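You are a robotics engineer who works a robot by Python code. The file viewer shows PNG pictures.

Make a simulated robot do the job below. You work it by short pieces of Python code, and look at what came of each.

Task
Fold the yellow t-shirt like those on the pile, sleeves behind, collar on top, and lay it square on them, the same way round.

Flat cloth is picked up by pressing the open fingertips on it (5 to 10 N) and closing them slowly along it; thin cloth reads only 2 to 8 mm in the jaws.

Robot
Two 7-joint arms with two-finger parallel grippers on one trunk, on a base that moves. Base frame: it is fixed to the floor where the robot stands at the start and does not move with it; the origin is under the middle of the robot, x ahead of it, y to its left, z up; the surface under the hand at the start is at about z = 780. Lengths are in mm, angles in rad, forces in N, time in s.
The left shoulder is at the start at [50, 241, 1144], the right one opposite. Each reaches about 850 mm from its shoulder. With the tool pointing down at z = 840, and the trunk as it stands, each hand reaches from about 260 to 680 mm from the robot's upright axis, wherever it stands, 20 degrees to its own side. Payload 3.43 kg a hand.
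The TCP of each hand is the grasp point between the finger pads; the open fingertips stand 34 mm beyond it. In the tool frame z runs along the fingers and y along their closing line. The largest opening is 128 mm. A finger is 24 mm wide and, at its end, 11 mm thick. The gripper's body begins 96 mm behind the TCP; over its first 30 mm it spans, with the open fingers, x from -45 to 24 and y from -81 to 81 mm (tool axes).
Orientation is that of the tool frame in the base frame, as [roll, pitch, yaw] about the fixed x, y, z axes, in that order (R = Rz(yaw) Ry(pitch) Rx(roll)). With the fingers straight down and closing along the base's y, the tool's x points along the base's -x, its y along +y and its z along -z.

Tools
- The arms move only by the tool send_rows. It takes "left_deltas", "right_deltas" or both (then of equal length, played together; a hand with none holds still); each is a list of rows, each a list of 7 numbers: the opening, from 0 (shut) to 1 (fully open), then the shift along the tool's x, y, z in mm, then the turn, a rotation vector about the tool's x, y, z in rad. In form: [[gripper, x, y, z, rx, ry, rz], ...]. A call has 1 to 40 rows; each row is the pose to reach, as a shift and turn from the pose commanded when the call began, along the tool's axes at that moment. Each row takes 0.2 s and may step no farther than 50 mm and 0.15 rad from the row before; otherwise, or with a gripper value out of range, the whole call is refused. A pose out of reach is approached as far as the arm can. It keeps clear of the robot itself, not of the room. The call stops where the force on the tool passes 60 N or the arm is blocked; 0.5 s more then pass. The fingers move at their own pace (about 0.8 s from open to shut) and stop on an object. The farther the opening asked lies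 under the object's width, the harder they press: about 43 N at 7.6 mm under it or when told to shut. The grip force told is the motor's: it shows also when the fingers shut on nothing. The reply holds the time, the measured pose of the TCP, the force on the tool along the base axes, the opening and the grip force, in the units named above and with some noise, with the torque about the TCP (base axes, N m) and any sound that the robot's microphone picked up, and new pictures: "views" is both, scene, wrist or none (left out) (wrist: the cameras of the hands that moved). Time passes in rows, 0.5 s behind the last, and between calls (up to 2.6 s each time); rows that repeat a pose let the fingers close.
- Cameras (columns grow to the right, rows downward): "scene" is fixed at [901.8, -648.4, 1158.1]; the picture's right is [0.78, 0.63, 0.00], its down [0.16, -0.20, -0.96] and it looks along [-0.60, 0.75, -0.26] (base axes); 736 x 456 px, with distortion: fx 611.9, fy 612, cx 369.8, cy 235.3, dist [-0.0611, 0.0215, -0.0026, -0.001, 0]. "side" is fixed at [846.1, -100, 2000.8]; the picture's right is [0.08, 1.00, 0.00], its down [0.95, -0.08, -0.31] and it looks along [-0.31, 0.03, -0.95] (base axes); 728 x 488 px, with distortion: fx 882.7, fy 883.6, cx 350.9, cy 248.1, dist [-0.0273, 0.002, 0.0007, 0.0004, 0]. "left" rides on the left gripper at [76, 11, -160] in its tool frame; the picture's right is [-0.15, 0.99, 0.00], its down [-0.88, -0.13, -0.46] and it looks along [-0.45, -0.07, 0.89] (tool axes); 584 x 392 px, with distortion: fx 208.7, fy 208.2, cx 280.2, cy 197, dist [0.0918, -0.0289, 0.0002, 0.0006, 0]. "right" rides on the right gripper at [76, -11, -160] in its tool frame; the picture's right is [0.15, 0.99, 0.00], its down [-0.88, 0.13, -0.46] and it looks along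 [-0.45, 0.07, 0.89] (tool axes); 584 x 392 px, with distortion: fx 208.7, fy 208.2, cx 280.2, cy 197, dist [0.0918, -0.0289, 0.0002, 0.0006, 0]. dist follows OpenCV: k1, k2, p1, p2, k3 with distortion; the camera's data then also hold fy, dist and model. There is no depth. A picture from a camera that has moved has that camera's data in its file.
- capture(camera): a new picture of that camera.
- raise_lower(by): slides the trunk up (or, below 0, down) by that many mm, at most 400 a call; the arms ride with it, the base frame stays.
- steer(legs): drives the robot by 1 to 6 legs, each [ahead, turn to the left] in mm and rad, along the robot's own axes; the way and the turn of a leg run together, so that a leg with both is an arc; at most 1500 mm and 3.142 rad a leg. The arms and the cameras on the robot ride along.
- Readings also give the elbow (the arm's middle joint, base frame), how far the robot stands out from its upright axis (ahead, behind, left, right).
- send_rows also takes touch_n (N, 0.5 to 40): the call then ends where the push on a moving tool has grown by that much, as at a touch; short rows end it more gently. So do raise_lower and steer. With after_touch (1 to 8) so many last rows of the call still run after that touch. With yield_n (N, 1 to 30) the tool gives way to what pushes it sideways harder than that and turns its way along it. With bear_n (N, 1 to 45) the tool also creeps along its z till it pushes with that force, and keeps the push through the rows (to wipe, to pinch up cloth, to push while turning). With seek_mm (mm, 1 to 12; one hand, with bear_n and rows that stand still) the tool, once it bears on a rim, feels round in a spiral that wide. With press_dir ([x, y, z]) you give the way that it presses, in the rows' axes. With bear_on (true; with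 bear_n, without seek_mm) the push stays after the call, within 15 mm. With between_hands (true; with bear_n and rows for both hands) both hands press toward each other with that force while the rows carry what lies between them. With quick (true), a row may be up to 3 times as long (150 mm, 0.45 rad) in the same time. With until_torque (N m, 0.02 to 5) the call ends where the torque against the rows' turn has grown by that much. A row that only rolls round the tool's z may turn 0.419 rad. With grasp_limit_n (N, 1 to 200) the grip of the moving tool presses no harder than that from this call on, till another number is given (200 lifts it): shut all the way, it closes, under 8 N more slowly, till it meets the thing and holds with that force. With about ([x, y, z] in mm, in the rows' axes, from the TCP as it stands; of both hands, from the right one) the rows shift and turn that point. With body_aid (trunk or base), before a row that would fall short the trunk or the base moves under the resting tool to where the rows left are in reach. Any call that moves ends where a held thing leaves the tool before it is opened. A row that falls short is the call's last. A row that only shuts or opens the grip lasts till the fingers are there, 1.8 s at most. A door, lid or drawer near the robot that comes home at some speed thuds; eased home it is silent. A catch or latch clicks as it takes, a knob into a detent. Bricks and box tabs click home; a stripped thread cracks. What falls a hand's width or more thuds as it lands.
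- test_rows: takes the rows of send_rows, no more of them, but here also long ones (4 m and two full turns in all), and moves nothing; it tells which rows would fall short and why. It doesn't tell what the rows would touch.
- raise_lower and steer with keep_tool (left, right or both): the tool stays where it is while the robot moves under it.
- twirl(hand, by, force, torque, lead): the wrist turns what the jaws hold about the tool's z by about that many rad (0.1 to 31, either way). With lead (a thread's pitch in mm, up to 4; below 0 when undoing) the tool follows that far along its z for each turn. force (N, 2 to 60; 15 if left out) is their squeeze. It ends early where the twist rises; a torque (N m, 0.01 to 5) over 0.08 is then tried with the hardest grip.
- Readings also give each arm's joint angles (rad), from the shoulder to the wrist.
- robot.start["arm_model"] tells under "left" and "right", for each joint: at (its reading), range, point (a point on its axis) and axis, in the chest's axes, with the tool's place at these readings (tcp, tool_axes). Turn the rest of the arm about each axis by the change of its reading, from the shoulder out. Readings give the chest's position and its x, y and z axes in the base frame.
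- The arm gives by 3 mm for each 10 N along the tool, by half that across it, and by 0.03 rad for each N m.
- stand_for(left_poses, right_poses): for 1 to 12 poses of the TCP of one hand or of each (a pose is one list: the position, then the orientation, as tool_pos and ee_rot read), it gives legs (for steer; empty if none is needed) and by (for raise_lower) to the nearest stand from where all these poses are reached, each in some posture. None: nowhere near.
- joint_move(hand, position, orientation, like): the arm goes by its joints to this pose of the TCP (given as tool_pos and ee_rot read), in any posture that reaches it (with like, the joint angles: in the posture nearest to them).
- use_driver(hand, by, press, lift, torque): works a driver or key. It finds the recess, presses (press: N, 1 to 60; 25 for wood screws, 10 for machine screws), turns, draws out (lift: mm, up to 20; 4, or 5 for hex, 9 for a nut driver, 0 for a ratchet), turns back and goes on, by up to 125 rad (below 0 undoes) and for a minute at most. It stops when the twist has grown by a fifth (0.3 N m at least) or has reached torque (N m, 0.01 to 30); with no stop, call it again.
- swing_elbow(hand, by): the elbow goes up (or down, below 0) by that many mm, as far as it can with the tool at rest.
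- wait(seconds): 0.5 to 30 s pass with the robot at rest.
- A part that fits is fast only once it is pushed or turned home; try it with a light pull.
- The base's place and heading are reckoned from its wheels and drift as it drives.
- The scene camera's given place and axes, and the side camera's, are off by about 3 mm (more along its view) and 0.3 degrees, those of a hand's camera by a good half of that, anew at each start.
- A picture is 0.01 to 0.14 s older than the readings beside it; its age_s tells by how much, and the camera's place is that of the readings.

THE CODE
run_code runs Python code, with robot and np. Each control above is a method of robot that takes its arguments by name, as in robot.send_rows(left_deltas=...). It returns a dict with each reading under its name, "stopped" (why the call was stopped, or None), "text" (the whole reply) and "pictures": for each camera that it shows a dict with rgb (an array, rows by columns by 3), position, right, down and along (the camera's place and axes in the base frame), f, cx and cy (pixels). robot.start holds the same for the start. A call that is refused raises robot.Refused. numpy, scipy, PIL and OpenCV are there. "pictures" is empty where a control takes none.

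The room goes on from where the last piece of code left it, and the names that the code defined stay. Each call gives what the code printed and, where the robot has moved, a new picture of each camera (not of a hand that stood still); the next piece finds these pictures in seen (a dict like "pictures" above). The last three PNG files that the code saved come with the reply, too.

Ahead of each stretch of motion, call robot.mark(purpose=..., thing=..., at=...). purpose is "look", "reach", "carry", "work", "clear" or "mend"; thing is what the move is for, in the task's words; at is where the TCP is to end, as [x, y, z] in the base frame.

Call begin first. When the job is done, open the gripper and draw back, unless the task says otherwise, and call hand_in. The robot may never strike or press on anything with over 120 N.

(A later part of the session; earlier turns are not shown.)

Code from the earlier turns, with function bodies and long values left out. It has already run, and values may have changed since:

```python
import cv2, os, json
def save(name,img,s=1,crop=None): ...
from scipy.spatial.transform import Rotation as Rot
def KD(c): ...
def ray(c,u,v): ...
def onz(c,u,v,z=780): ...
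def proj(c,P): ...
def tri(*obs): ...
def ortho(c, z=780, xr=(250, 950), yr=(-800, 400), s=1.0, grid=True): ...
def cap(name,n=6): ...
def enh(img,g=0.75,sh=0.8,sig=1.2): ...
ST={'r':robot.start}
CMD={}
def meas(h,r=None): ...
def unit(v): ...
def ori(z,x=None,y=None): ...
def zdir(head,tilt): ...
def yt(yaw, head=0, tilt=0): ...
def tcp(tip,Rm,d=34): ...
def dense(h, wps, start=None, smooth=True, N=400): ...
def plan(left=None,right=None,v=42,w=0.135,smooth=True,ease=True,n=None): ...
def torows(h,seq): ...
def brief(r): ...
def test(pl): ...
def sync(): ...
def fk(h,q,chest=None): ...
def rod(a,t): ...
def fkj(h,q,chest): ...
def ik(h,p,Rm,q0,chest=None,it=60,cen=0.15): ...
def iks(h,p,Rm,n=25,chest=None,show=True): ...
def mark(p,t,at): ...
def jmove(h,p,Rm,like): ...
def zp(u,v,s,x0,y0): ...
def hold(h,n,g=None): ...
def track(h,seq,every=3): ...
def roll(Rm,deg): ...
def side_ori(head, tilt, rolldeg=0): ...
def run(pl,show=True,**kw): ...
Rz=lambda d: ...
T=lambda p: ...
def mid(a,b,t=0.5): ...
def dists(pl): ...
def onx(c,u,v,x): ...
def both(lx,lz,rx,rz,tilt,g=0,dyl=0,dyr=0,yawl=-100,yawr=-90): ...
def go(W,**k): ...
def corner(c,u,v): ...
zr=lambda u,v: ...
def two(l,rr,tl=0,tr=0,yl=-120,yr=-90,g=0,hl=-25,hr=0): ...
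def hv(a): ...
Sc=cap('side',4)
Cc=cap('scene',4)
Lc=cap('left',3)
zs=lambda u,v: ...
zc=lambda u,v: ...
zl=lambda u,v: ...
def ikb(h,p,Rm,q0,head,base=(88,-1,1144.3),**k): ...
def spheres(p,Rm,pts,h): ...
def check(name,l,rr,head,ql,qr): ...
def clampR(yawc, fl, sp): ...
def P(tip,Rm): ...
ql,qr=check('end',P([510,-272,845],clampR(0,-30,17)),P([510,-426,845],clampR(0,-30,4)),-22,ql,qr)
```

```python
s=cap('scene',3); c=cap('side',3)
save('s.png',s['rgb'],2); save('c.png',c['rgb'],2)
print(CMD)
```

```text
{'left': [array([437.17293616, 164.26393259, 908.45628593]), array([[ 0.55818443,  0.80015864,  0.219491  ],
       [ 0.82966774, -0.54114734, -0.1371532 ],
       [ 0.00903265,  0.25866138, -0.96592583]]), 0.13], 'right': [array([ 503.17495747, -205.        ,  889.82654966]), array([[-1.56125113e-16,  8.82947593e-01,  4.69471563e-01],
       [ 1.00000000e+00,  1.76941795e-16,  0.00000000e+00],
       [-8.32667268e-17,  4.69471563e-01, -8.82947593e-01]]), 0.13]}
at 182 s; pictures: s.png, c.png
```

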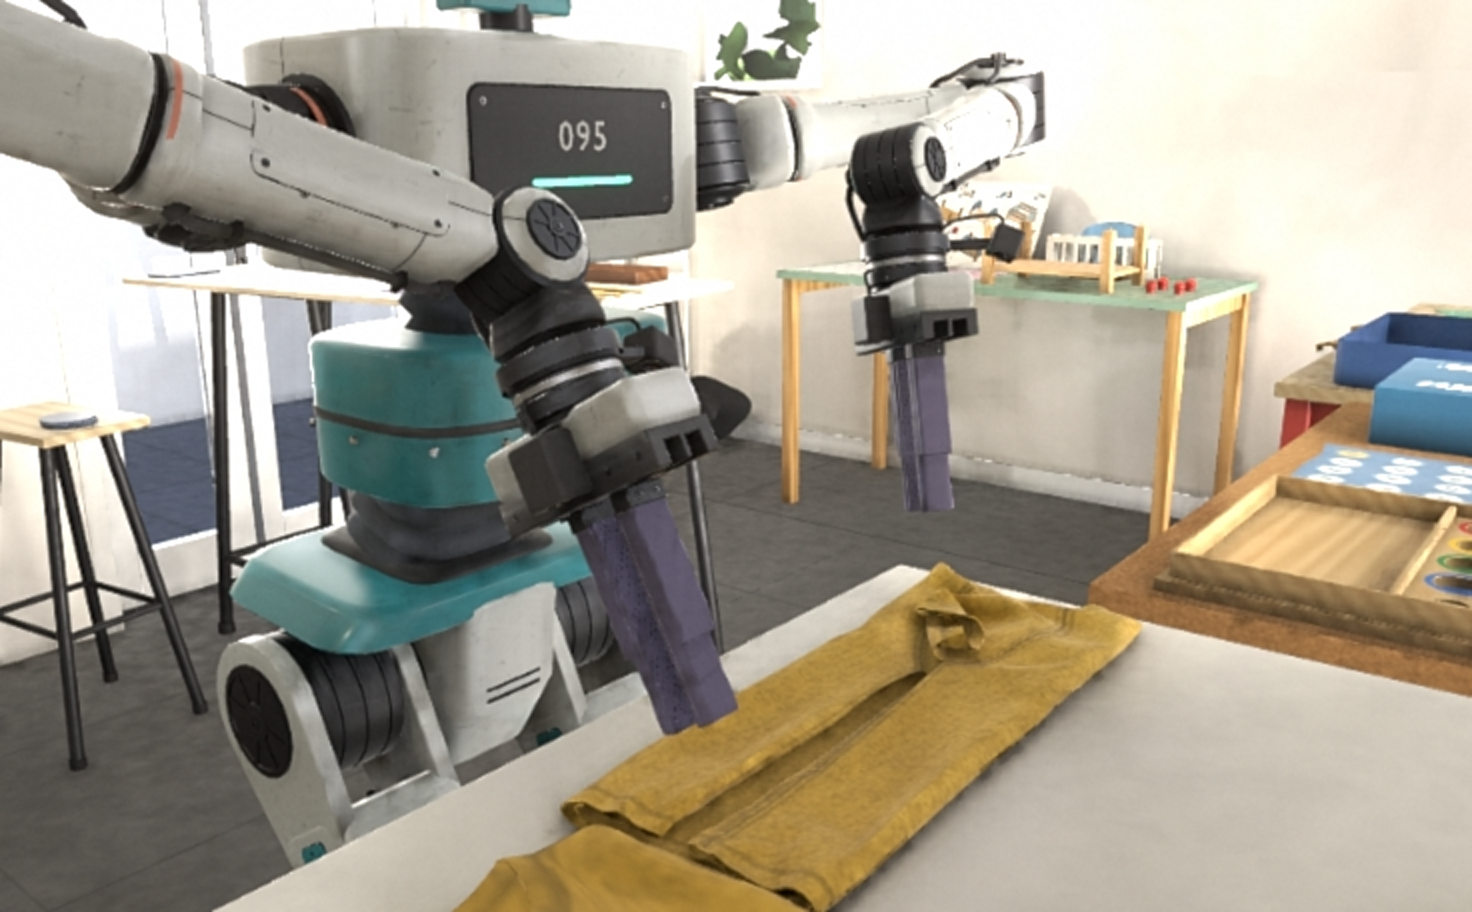

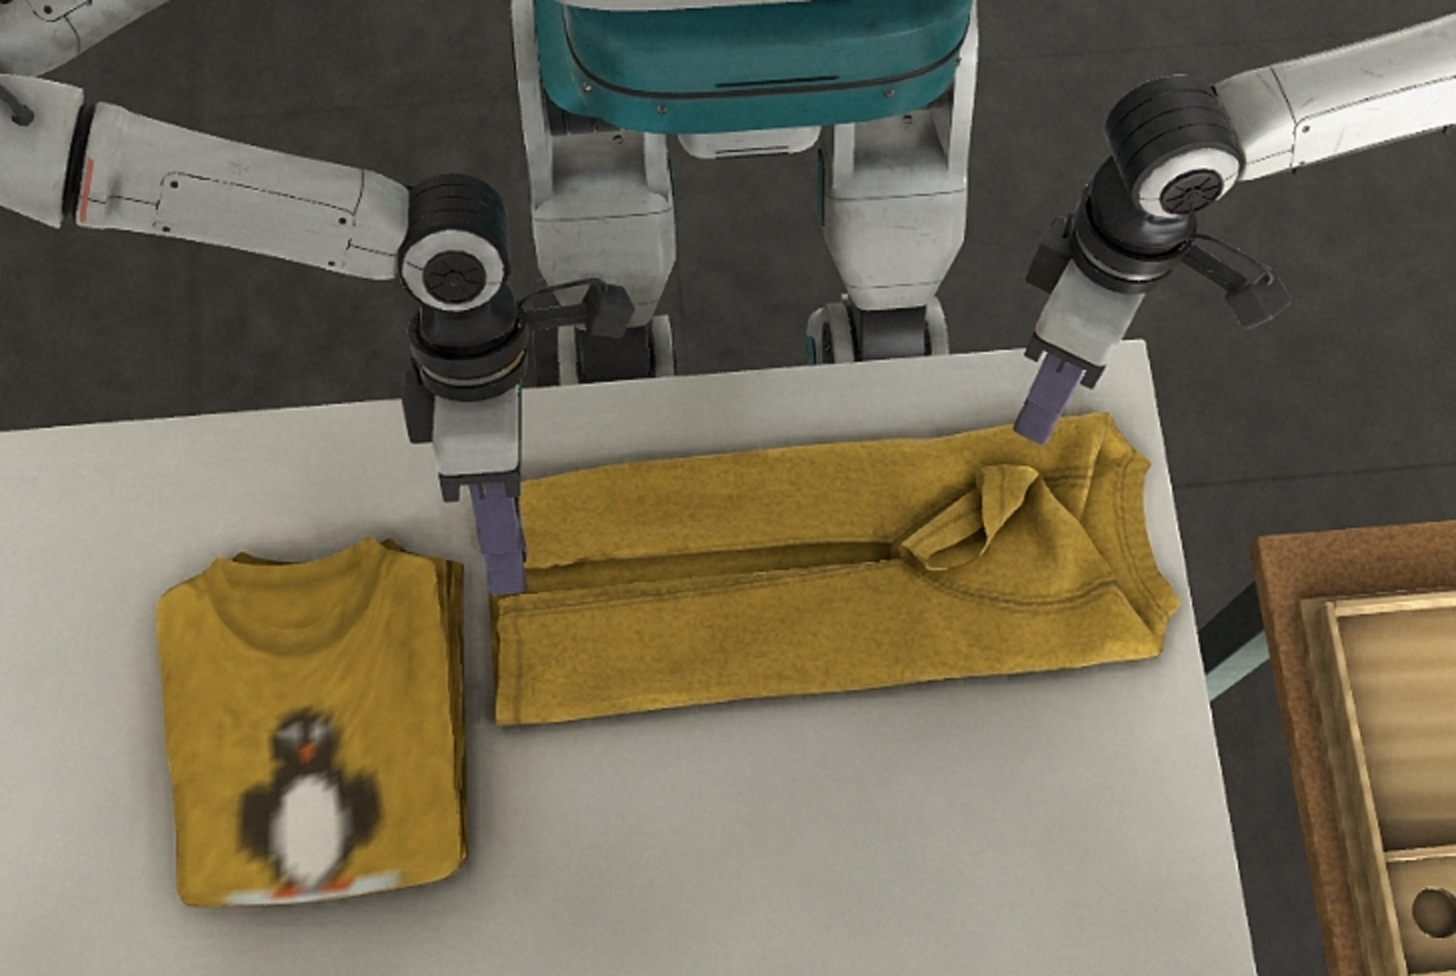

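```python
Cb=c;Sb=s
mark('reach','yellow t-shirt (shoulder corners)',[437,164,908])
r=robot.steer(legs=[[0,0.436]],keep_tool='left');ST['r']=r;sync()
print(r['text'])
```

```text
clock: 186.3
left_tool_pos: [436.4, 165.7, 908.7]
left_ee_rot: [2.885, -0.01, 0.983]
left_force: [-0.6, 1.8, 2.5]
left_ft_torque: [-0.31, 0.11, 0.0]
left_finger_gap: 16.7
left_gripper_force: 0.0
left_joint angles: [1.777, 0.41, -1.803, 2.026, -1.621, 1.147, 2.176]
left_elbow: [246.0, 456.0, 1199.0]
right_tool_pos: [550.8, -8.8, 889.7]
right_ee_rot: [2.655, 0.004, 2.014]
right_force: [-0.9, -0.8, 0.6]
right_ft_torque: [0.09, -0.07, 0.04]
right_finger_gap: 16.2
right_gripper_force: 0.1
right_joint angles: [1.927, 0.922, -2.15, 2.386, -2.157, 1.189, 0.028]
right_elbow: [510.0, -331.0, 1203.0]
trunk travel left (down, up): [-315.0, 86.0]
robot x, y, heading: [86.3, 2.7, 0.438]
stands out: [460.0, 280.0, 410.0, 550.0]
chest position: [88.0, -0.7, 1143.6]
chest axes: [[0.9059, 0.4235, 0.0], [-0.4235, 0.9059, 0.0], [0.0, 0.0, 1.0]]
at 186 s; pictures: scene, right, side
```

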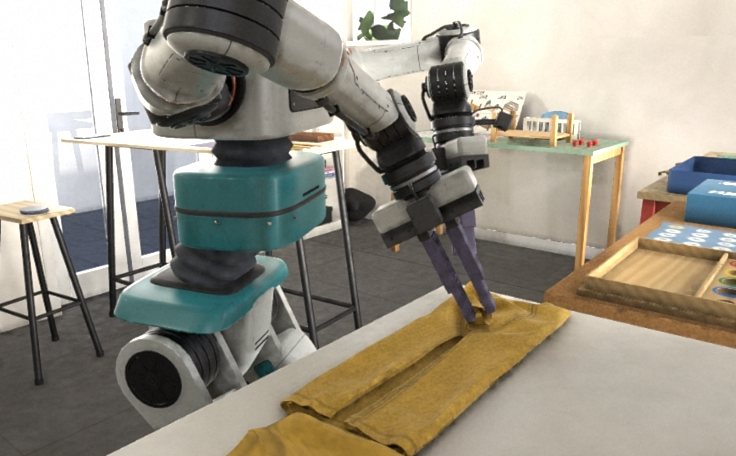

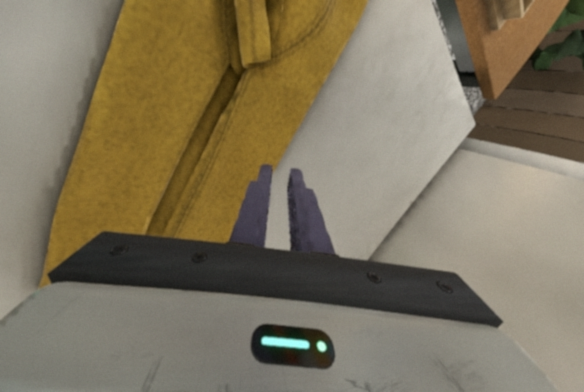

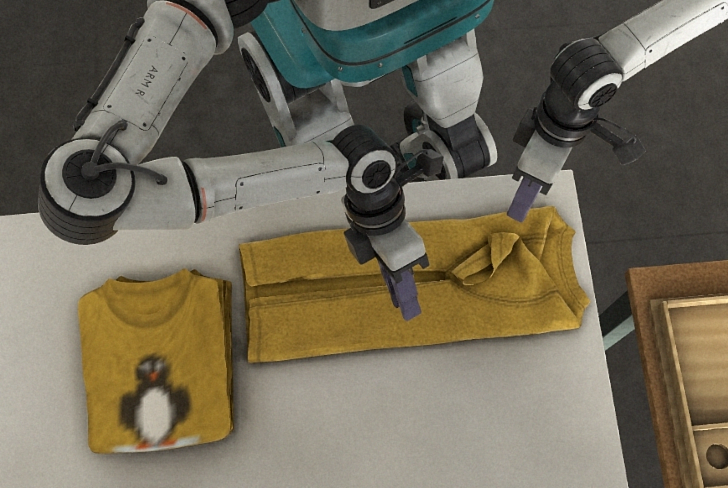

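```python
c=cap('side',5);s=cap('scene',5);l=cap('left',4)
save('o.png',enh(ortho(c,788,(370,640),(120,300),5),0.8))
save('s.png',s['rgb'],6,(430,260,600,360))
save('l.png',l['rgb'],2)
RL=clampR(90,8,17);RR=clampR(90,7,4)
print(RL.round(2),RR.round(2))
```

```text
[[ 0.96 -0.    0.29]
 [ 0.04 -0.99 -0.13]
 [ 0.29  0.14 -0.95]] [[ 1.   -0.    0.07]
 [ 0.01 -0.99 -0.12]
 [ 0.07  0.12 -0.99]]
at 186 s; pictures: o.png, s.png, l.png
```

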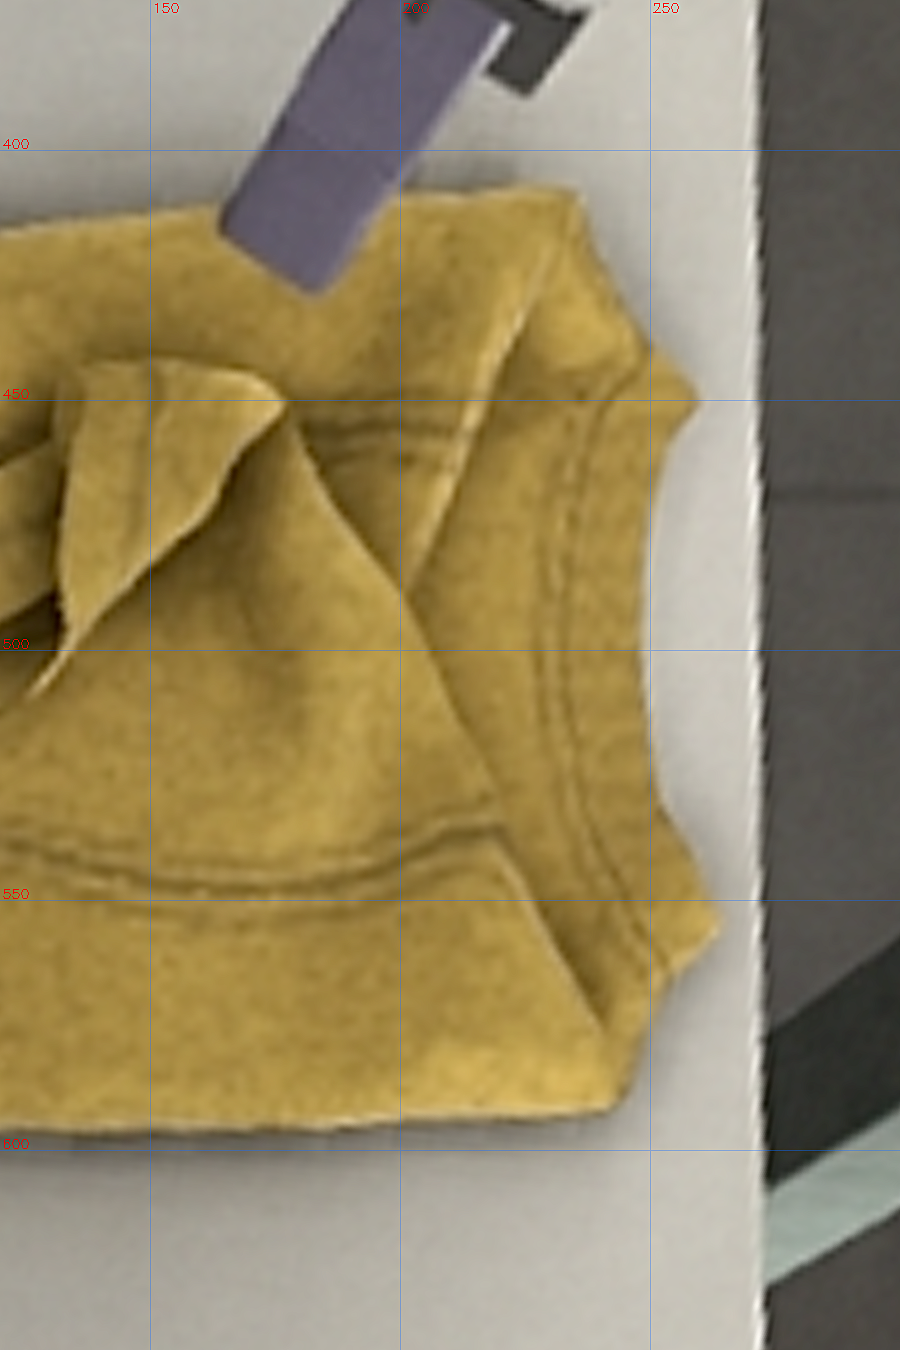

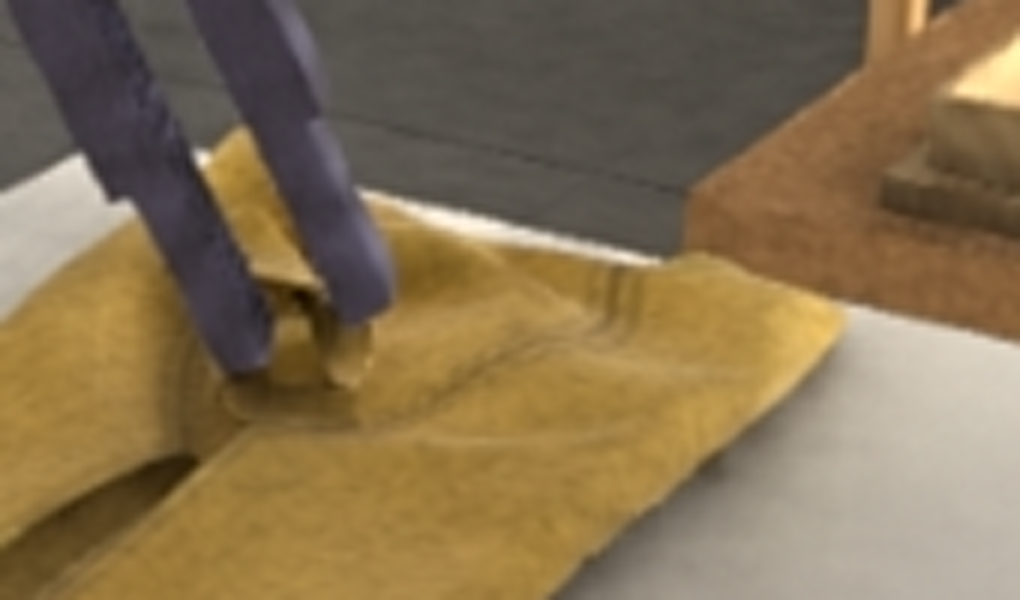

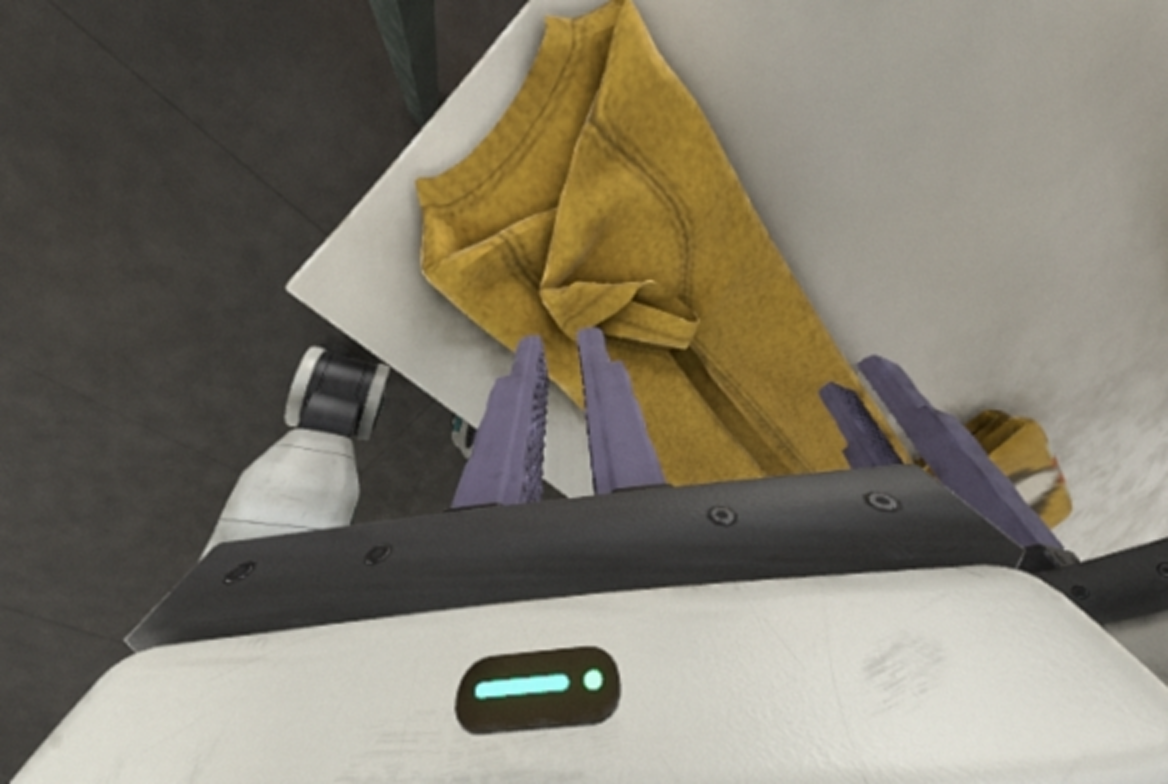

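```python
def op(x,y,z=788): return proj(c,np.array([[x,y,z]],float))[0]
print('A',tri((c,*op(409,234)),(s,*zp(243,128,6,430,260)),(l,*zp(425,275,2,0,0))))
print('B',tri((c,*op(590,243)),(s,*zp(845,318,6,430,260))))
print('neckA',tri((c,*op(450,259)),(l,*zp(417,180,2,0,0))))
print('neckB',tri((c,*op(556,263)),(l,*zp(547,17,2,0,0)),(s,*zp(690,253,6,430,260))))
print('seam A',tri((c,*op(456,214)),(l,*zp(503,235,2,0,0))))
print('seam B',tri((c,*op(535,220)),(l,*zp(593,120,2,0,0))))
print('tblcorner',onz(l,*zp(287,289,2,0,0),779.5))
ql=np.array(r['left_joint angles']);qr=np.array(r['right_joint angles'])
ql1,qr1=check('pre',P((428,227,850),RL),P((582,236,850),RR),25.1,ql,qr)
ql2,qr2=check('grasp',P((428,227,786),RL),P((582,236,784),RR),25.1,ql1,qr1)
print(robot.start['arm_model']['left'])
```

```text
A (array([418.1, 226.6, 810.1]), [1.5, 0.6, 1.2])
B (array([590.6, 242.5, 790. ]), [0.2, 0.2])
neckA (array([451.9, 258.4, 792.2]), [0.8, 0.8])
neckB (array([551.3, 260. , 793. ]), [6.0, 4.9, 10.5])
seam A (array([464.7, 209.3, 810.9]), [1.8, 1.8])
seam B (array([541. , 215.3, 809.3]), [1.1, 1.1])
tblcorner [353.75135223 270.59202992 779.5       ]
pre gap 45 
   L [ 1.54  0.69 -1.67  2.17 -1.86  1.22  1.11] 0.0 elb [ 181.  511. 1134.] 
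   R [ 1.6  -0.1  -1.75  0.86 -1.51  1.56  1.39] 0.0 elb [ 491.  -21. 1151.]
grasp gap 44 
   L [ 1.31  0.68 -1.65  2.11 -2.06  1.2   1.08] 0.0 elb [ 175.  506. 1078.] 
   R [ 1.46 -0.13 -1.74  0.8  -1.64  1.49  1.38] 0.0 elb [ 485.  -16. 1107.]
{'at': [2.21849, 0.41452, -1.81811, 1.3837, -0.99746, 1.70938, -2.20557], 'range': [[-1.15192, 2.96706], [-0.40143, 2.56563], [-2.56563, 2.56563], [0.03491, 2.51327], [-2.86234, 2.86234], [-2.00713, 2.00713], [-3.00197, 3.00197]], 'point': [[50.0, 176.8, 0.0], [50.0, 241.2, 0.0], [117.9, 278.6, 51.4], [285.5, 348.3, 172.0], [354.4, 283.0, 196.4], [474.2, 120.4, 225.4], [474.2, 120.1, 170.4]], 'axis': [[0.0, -1.0, 0.0], [-0.6034, 0.0, 0.7975], [-0.7299, -0.4028, -0.5522], [0.5064, 0.2241, -0.8327], [-0.5869, 0.797, -0.1424], [0.8054, 0.5927, -0.0022], [-0.0008, 0.0048, 1.0]], 'slides': [False, False, False, False, False, False, False], 'tcp': [474.4, 119.2, -10.6], 'tool_axes': [[-1.0, 0.0003, -0.0008], [0.0004, 1.0, -0.0048], [0.0008, -0.0048, -1.0]]}
at 186 s; pictures: none, as the robot has not moved
```

```python
g0=0.38
Rl0=CMD['left'][1];Rr0=CMD['right'][1]
pl=plan(left=[(tcp((432,205,868),mid(Rl0,RL,.6)),mid(Rl0,RL,.6),0.3),(tcp((428,229,850),RL),RL,g0),(tcp((428,229,838),RL),RL,g0)],
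        right=[(tcp((596,130,872),mid(Rr0,RR,.6)),mid(Rr0,RR,.6),0.3),(tcp((583,234,855),RR),RR,g0),(tcp((582,236,835),RR),RR,g0)])
t=test(pl)
def gaps(pl,head,ql,qr,step=2):
    n=len(pl['left'])
    for i in list(range(0,n,step))+[n-1]:
        l_=pl['left'][i][:2];r_=pl['right'][i][:2]
        ql,el,a_=ikb('left',*l_,ql,head);qr,er,b_=ikb('right',*r_,qr,head)
        a=spheres(*l_,a_,'left');b=spheres(*r_,b_,'right')
        print(i,'gap %.0f'%min(np.linalg.norm(x[0]-y[0])-x[1]-y[1] for x in a for y in b),ql.round(1),round(el,1),qr.round(1),round(er,1))
gaps(pl,25.1,ql,qr)
```

```text
17 rows: every row is in reach
0 gap 57 [ 1.6  0.4 -1.7  2.  -1.7  1.3  2.1] 0.0 [ 1.6  1.  -1.7  2.4 -2.2  1.4 -0. ] 0.0
2 gap 19 [ 1.6  0.5 -1.7  2.1 -1.7  1.3  2. ] 0.0 [ 1.6  0.8 -1.8  2.2 -2.1  1.5  0.2] 0.0
4 gap 24 [ 1.6  0.5 -1.7  2.1 -1.7  1.3  1.9] 0.0 [ 1.7  0.6 -1.8  2.1 -2.   1.5  0.5] 0.0
6 gap 9 [ 1.6  0.5 -1.7  2.1 -1.8  1.3  1.7] 0.0 [ 1.8  0.5 -1.9  1.9 -1.8  1.5  0.7] 0.0
8 gap 18 [ 1.6  0.6 -1.6  2.1 -1.8  1.3  1.6] 0.0 [ 1.8  0.3 -1.9  1.7 -1.7  1.5  0.9] 0.0
10 gap 28 [ 1.6  0.6 -1.6  2.1 -1.8  1.3  1.4] 0.0 [ 1.7  0.2 -1.9  1.5 -1.6  1.5  1. ] 0.0
12 gap 24 [ 1.5  0.7 -1.6  2.2 -1.8  1.3  1.3] 0.0 [ 1.7  0.1 -1.8  1.2 -1.5  1.5  1.2] 0.0
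14 gap 38 [ 1.5  0.7 -1.6  2.2 -1.8  1.3  1.2] 0.0 [ 1.6 -0.1 -1.8  1.  -1.5  1.6  1.3] 0.0
16 gap 43 [ 1.5  0.7 -1.6  2.2 -1.9  1.2  1.1] 0.0 [ 1.6 -0.1 -1.8  0.9 -1.5  1.5  1.4] 0.0
16 gap 43 [ 1.4  0.7 -1.6  2.2 -1.9  1.2  1.1] 0.0 [ 1.6 -0.1 -1.8  0.9 -1.5  1.5  1.4] 0.0
at 186 s; pictures: scene, side
```

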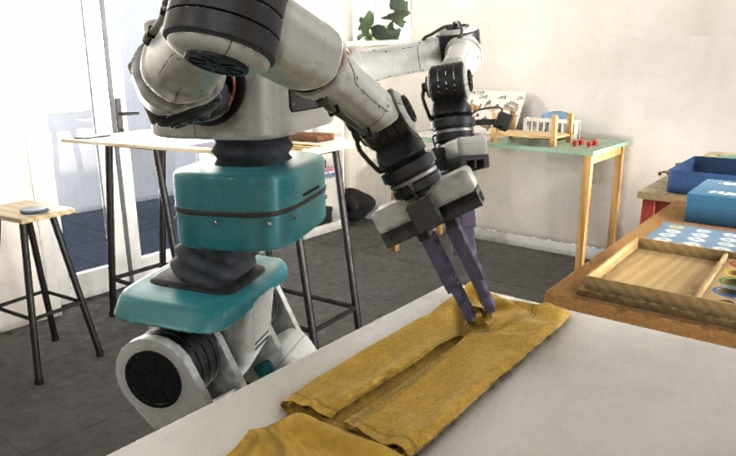

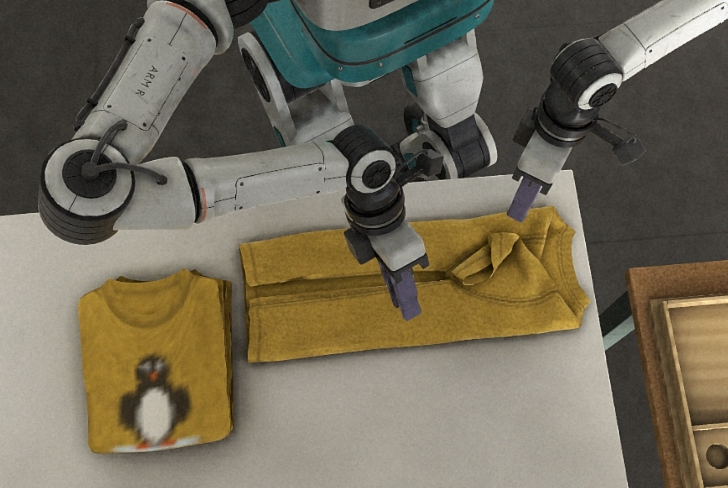

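```python
pl=plan(left=[(tcp((424,222,866),mid(Rl0,RL,.55)),mid(Rl0,RL,.55),0.3),(tcp((424,229,850),RL),RL,g0),(tcp((428,229,838),RL),RL,g0)],
        right=[(tcp((625,95,872),mid(Rr0,RR,.55)),mid(Rr0,RR,.55),0.3),(tcp((592,226,858),RR),RR,g0),(tcp((582,236,835),RR),RR,g0)])
t=test(pl);gaps(pl,25.1,ql,qr)
```

```text
17 rows: every row is in reach
0 gap 62 [ 1.6  0.4 -1.7  2.  -1.7  1.3  2.1] 0.0 [ 1.6  1.  -1.7  2.4 -2.2  1.4 -0.1] 0.0
2 gap 48 [ 1.6  0.5 -1.6  2.1 -1.7  1.3  2. ] 0.0 [ 1.6  0.8 -1.7  2.2 -2.1  1.4  0.2] 0.0
4 gap 68 [ 1.6  0.6 -1.6  2.1 -1.7  1.3  1.8] 0.0 [ 1.7  0.7 -1.8  2.  -2.   1.5  0.4] 0.0
6 gap 65 [ 1.6  0.6 -1.6  2.1 -1.8  1.3  1.7] 0.0 [ 1.7  0.6 -1.8  1.9 -1.9  1.5  0.6] 0.0
8 gap 64 [ 1.6  0.7 -1.6  2.2 -1.8  1.3  1.5] 0.0 [ 1.7  0.4 -1.8  1.7 -1.7  1.5  0.8] 0.0
10 gap 70 [ 1.5  0.7 -1.6  2.2 -1.8  1.3  1.4] 0.0 [ 1.7  0.3 -1.8  1.5 -1.6  1.5  1. ] 0.0
12 gap 56 [ 1.5  0.7 -1.6  2.2 -1.8  1.3  1.3] 0.0 [ 1.7  0.1 -1.8  1.2 -1.6  1.5  1.2] 0.0
14 gap 56 [ 1.5  0.7 -1.6  2.2 -1.9  1.3  1.1] 0.0 [ 1.6 -0.  -1.8  1.  -1.5  1.5  1.3] 0.0
16 gap 43 [ 1.5  0.7 -1.6  2.2 -1.9  1.2  1.1] 0.0 [ 1.6 -0.1 -1.8  0.9 -1.5  1.5  1.4] 0.0
16 gap 43 [ 1.4  0.7 -1.6  2.2 -1.9  1.3  1.1] 0.0 [ 1.6 -0.1 -1.8  0.9 -1.5  1.5  1.4] 0.0
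at 186 s; pictures: scene, side
```

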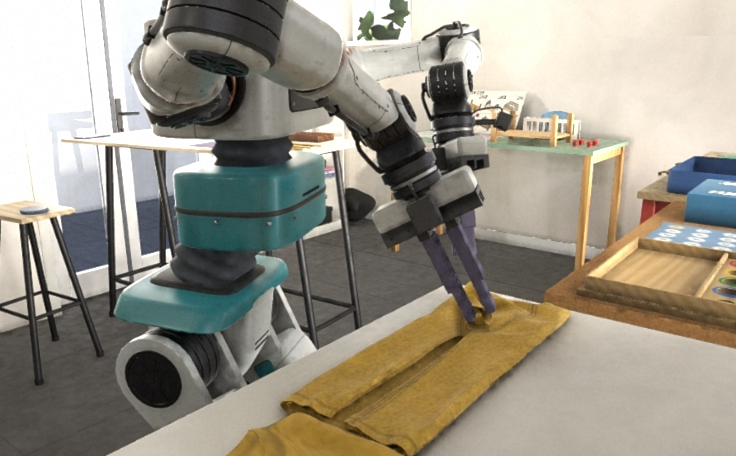

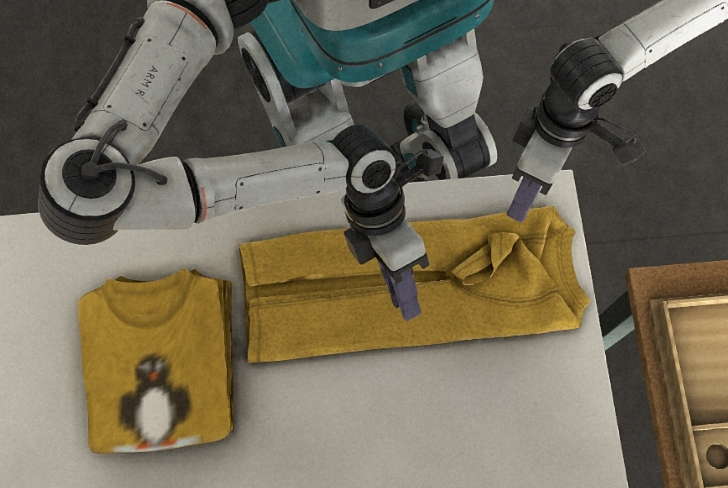

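```python
mark('reach','yellow t-shirt (shoulder corners)',tcp((428,229,786),RL))
r=run(pl)
l=cap('left',4);rr=cap('right',4);s=cap('scene',4);c=cap('side',4)
save('l.png',enh(l['rgb'],0.8),4,(150,40,430,260));save('r.png',enh(rr['rgb'],0.8),4,(150,40,430,260));save('s.png',s['rgb'],5,(400,220,620,360))
```

```text
t=190.2 stopped=None
 left tcp [418. 233. 870.] tip [428. 229. 838.] F [-0.4, 1.3, 1.4] gap 47.7 gf 0.0 q [1.752, 0.653, -1.943, 2.162, -1.817, 1.014, 1.164]
 right tcp [580. 240. 868.] tip [582. 236. 835.] F [-0.1, -0.1, -0.3] gap 49.1 gf 0.0 q [1.592, -0.11, -1.787, 0.855, -1.497, 1.525, 1.393]
at 190 s; pictures: scene, right, left, side, l.png, r.png, s.png
```

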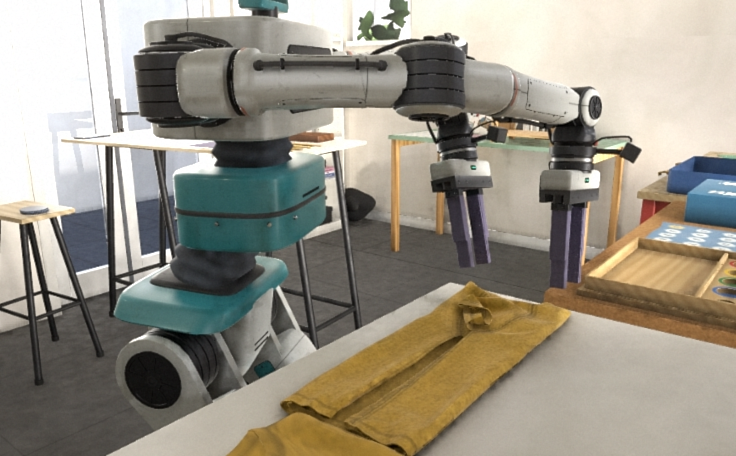

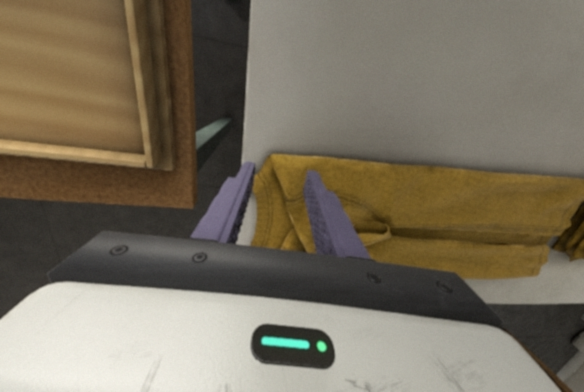

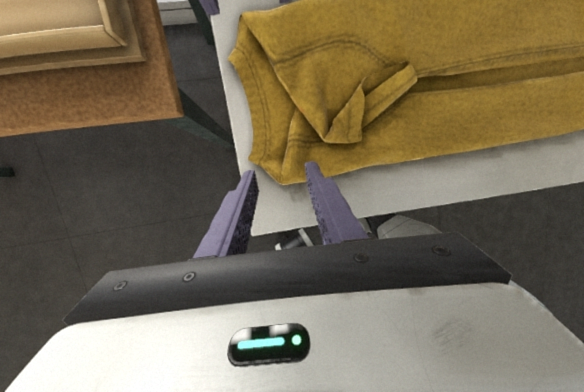

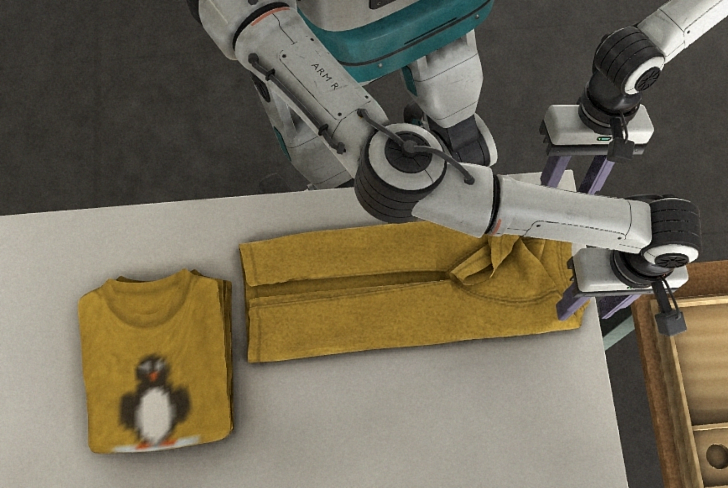

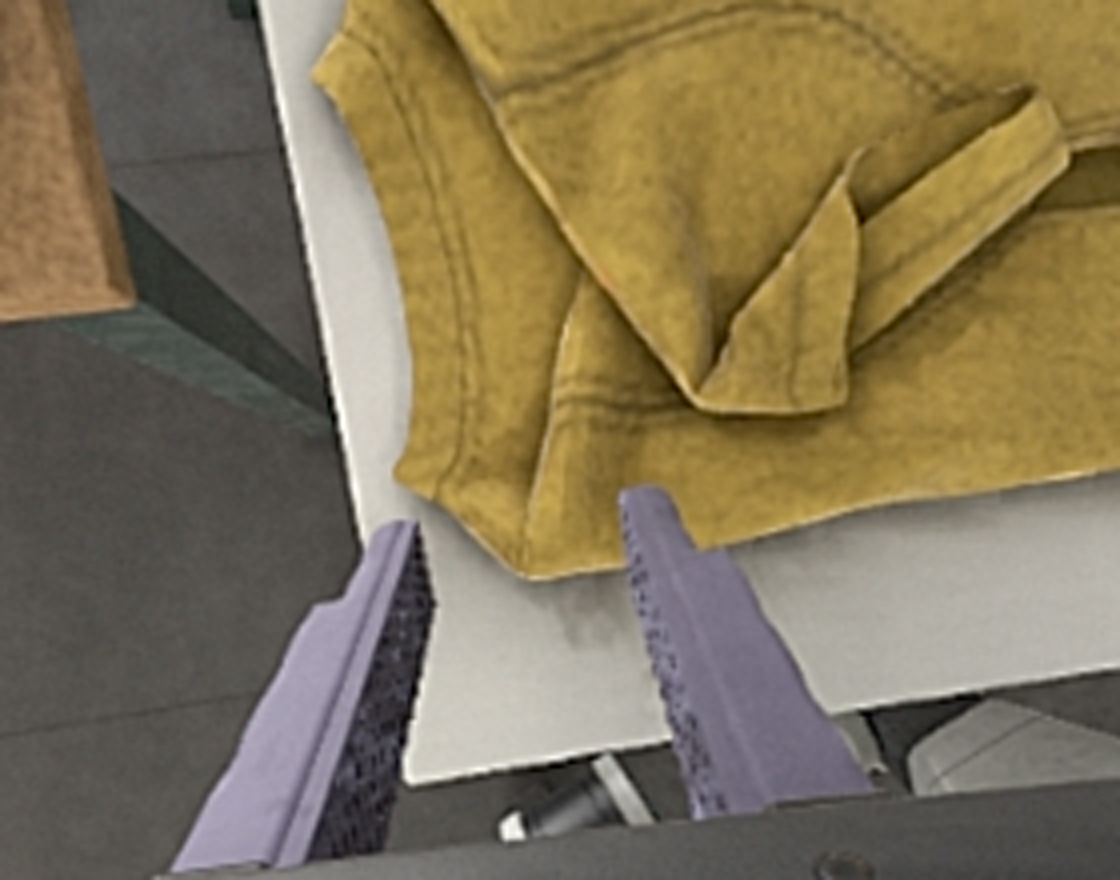

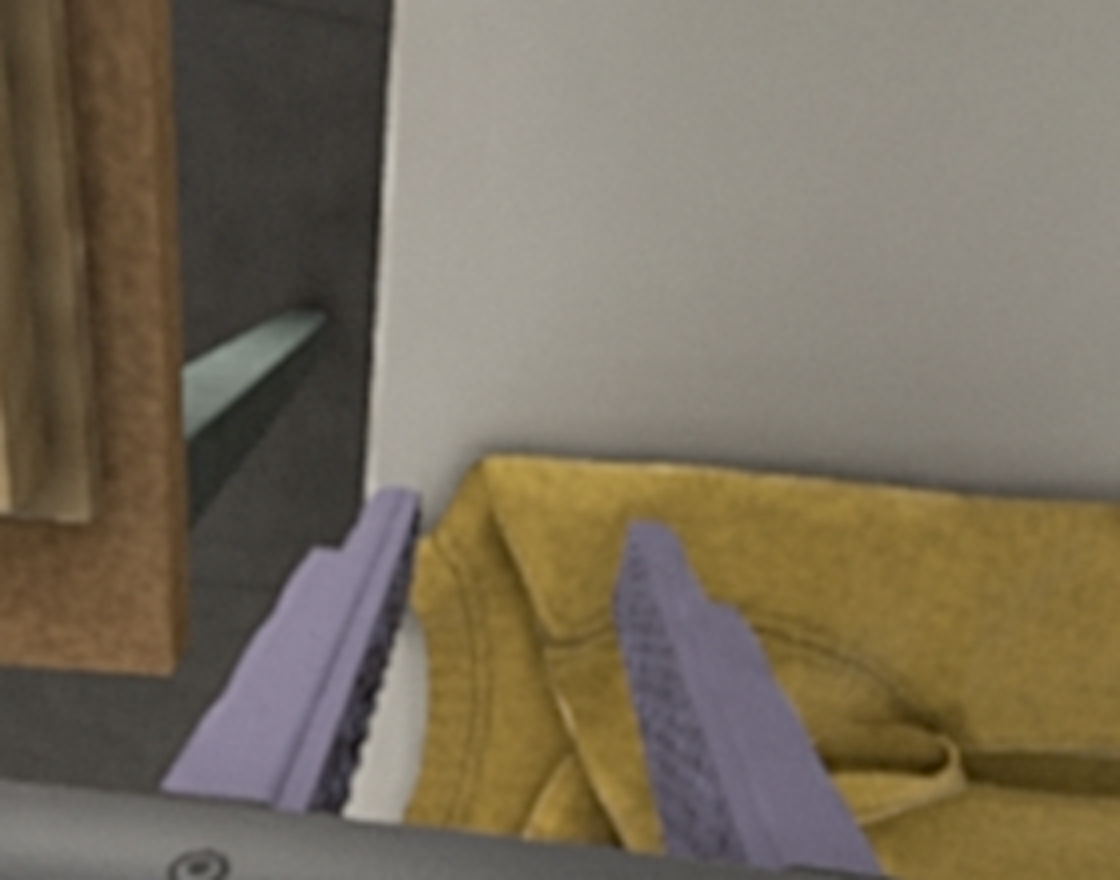

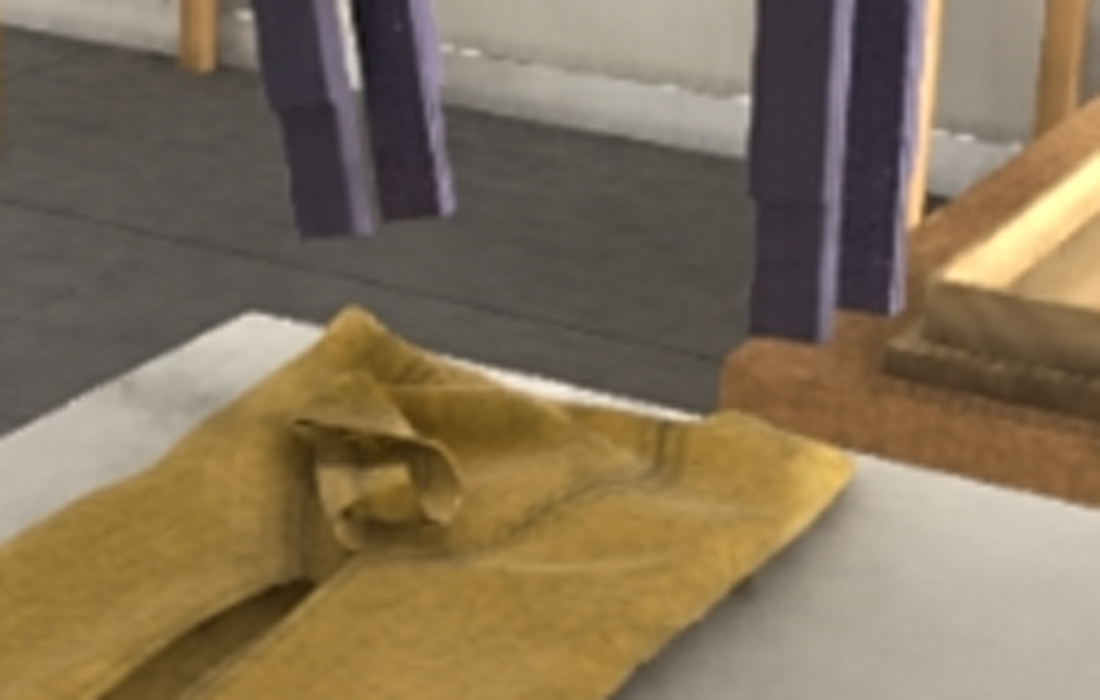

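```python
print('A',onz(l,*zp(527,578,4,150,40),810),'neckA',onz(l,*zp(393,473,4,150,40),792),'neckB',onz(l,*zp(312,73,4,150,40),790))
print('tbl corner',onz(l,*zp(403,785,4,150,40),779.5))
print('B',onz(rr,*zp(483,458,4,150,40),790),'seamB',onz(rr,*zp(545,640,4,150,40),809))
print('tbl edge',onz(rr,*zp(372,400,4,150,40),779.5),onz(rr,*zp(393,10,4,150,40),779.5))
def foot(cam,tip,Rm,gap,x0,y0,sc,x1,y1):
    im=cv2.resize(enh(cam['rgb'],0.8)[y0:y1,x0:x1],None,fx=sc,fy=sc,interpolation=cv2.INTER_CUBIC).copy()
    for sg in(-1,1):
        pts=np.array([np.array(tip)+Rm@[a,sg*(gap/2+b),0] for a,b in((-12,0),(12,0),(12,11),(-12,11))])
        uv=(proj(cam,pts)-[x0,y0]+0.5)*sc-0.5
        cv2.polylines(im,[uv.round().astype(np.int32)],True,(255,0,0),1)
    return im
save('l.png',foot(l,(428,229,786),RL,48,200,100,6,380,240));save('r.png',foot(rr,(582,236,784),RR,48,200,100,6,380,240))
print(proj(s,np.array([[428,229,838],[582,236,835.]])))
```

```text
A [417.61191923 226.13661815 810.        ] neckA [452.03713951 259.36563582 792.        ] neckB [556.97251532 262.73389171 790.        ]
tbl corner [352.71424858 273.12637833 779.5       ]
B [592.87452856 243.85261732 790.        ] seamB [545.51508079 220.86971558 809.        ]
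tbl edge [603.20801915 276.38958741 779.5       ] [692.90278045 277.19630774 779.5       ]
[[476.64207397 265.80172307]
 [565.96209348 285.57300926]]
at 190 s; pictures: l.png, r.png
```

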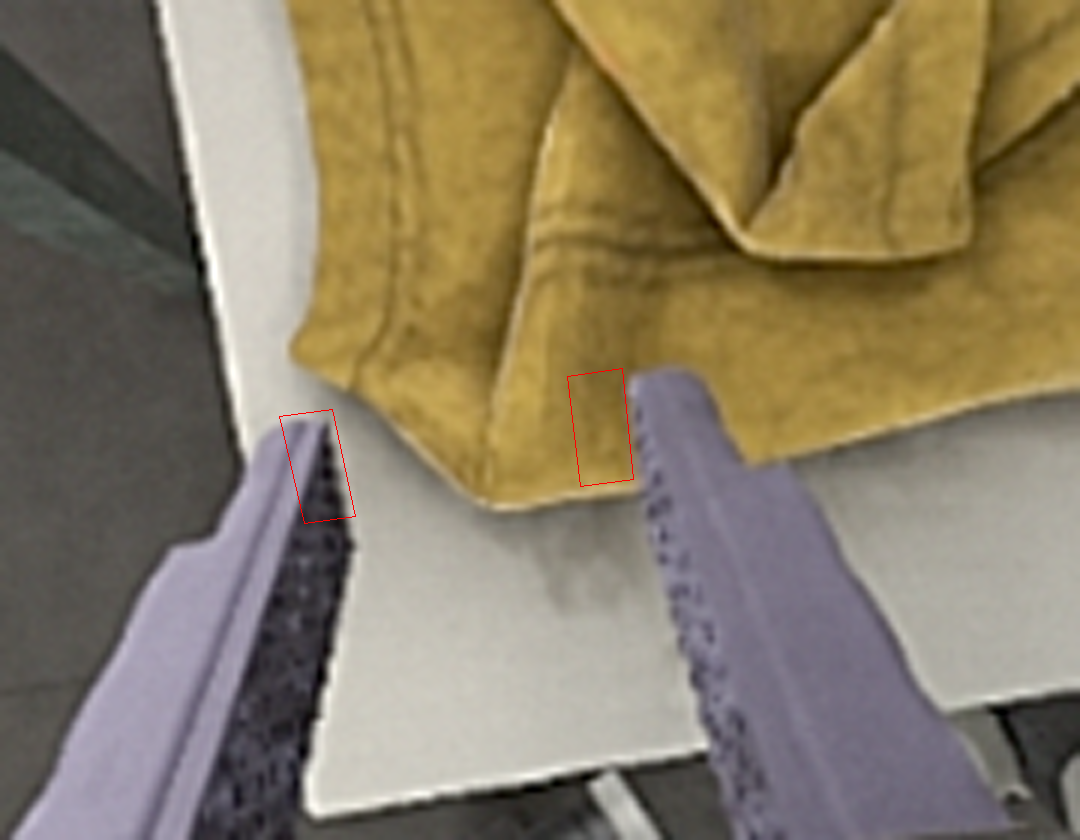

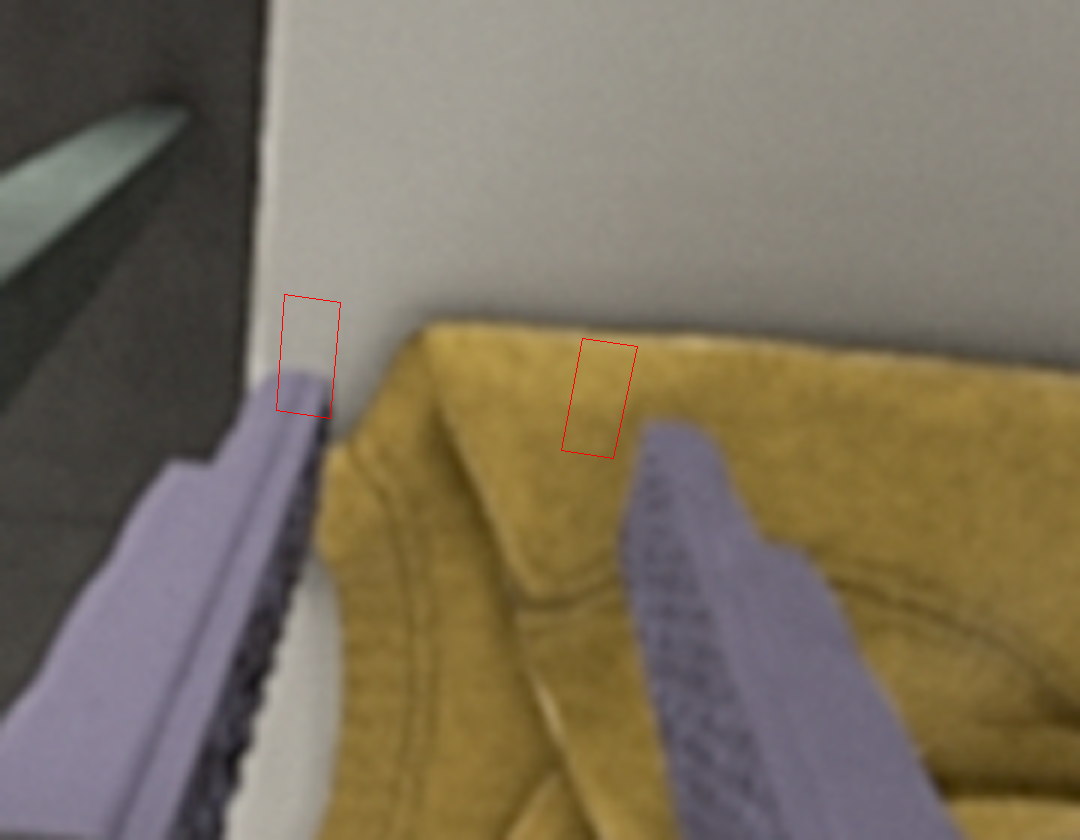

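```python
TL=np.array([429,227,786.5]);TR=np.array([580.5,236,784.])
pl=plan(left=[(tcp(TL+[0,1,16],RL),RL,g0),(tcp(TL,RL),RL,g0)],right=[(tcp(TR+[0,0,16],RR),RR,g0),(tcp(TR,RR),RR,g0)],v=11)
r=run(pl)
l=cap('left',3);rr=cap('right',3);s=cap('scene',3)
save('l.png',enh(l['rgb'],0.8),4,(150,40,430,260));save('r.png',enh(rr['rgb'],0.8),4,(150,40,430,260));save('s.png',s['rgb'],5,(400,220,620,360))
```

```text
t=191.9 stopped=None
 left tcp [419. 232. 820.] tip [429. 228. 788.] F [1.2, 0.8, 8.3] gap 47.7 gf 0.0 q [1.656, 0.609, -2.025, 2.112, -1.97, 0.939, 1.222]
 right tcp [578. 240. 819.] tip [580. 236. 785.] F [-1.2, -0.7, 2.9] gap 49.1 gf 0.1 q [1.511, -0.134, -1.854, 0.81, -1.513, 1.435, 1.384]
at 192 s; pictures: scene, right, left, side, l.png, r.png, s.png
```

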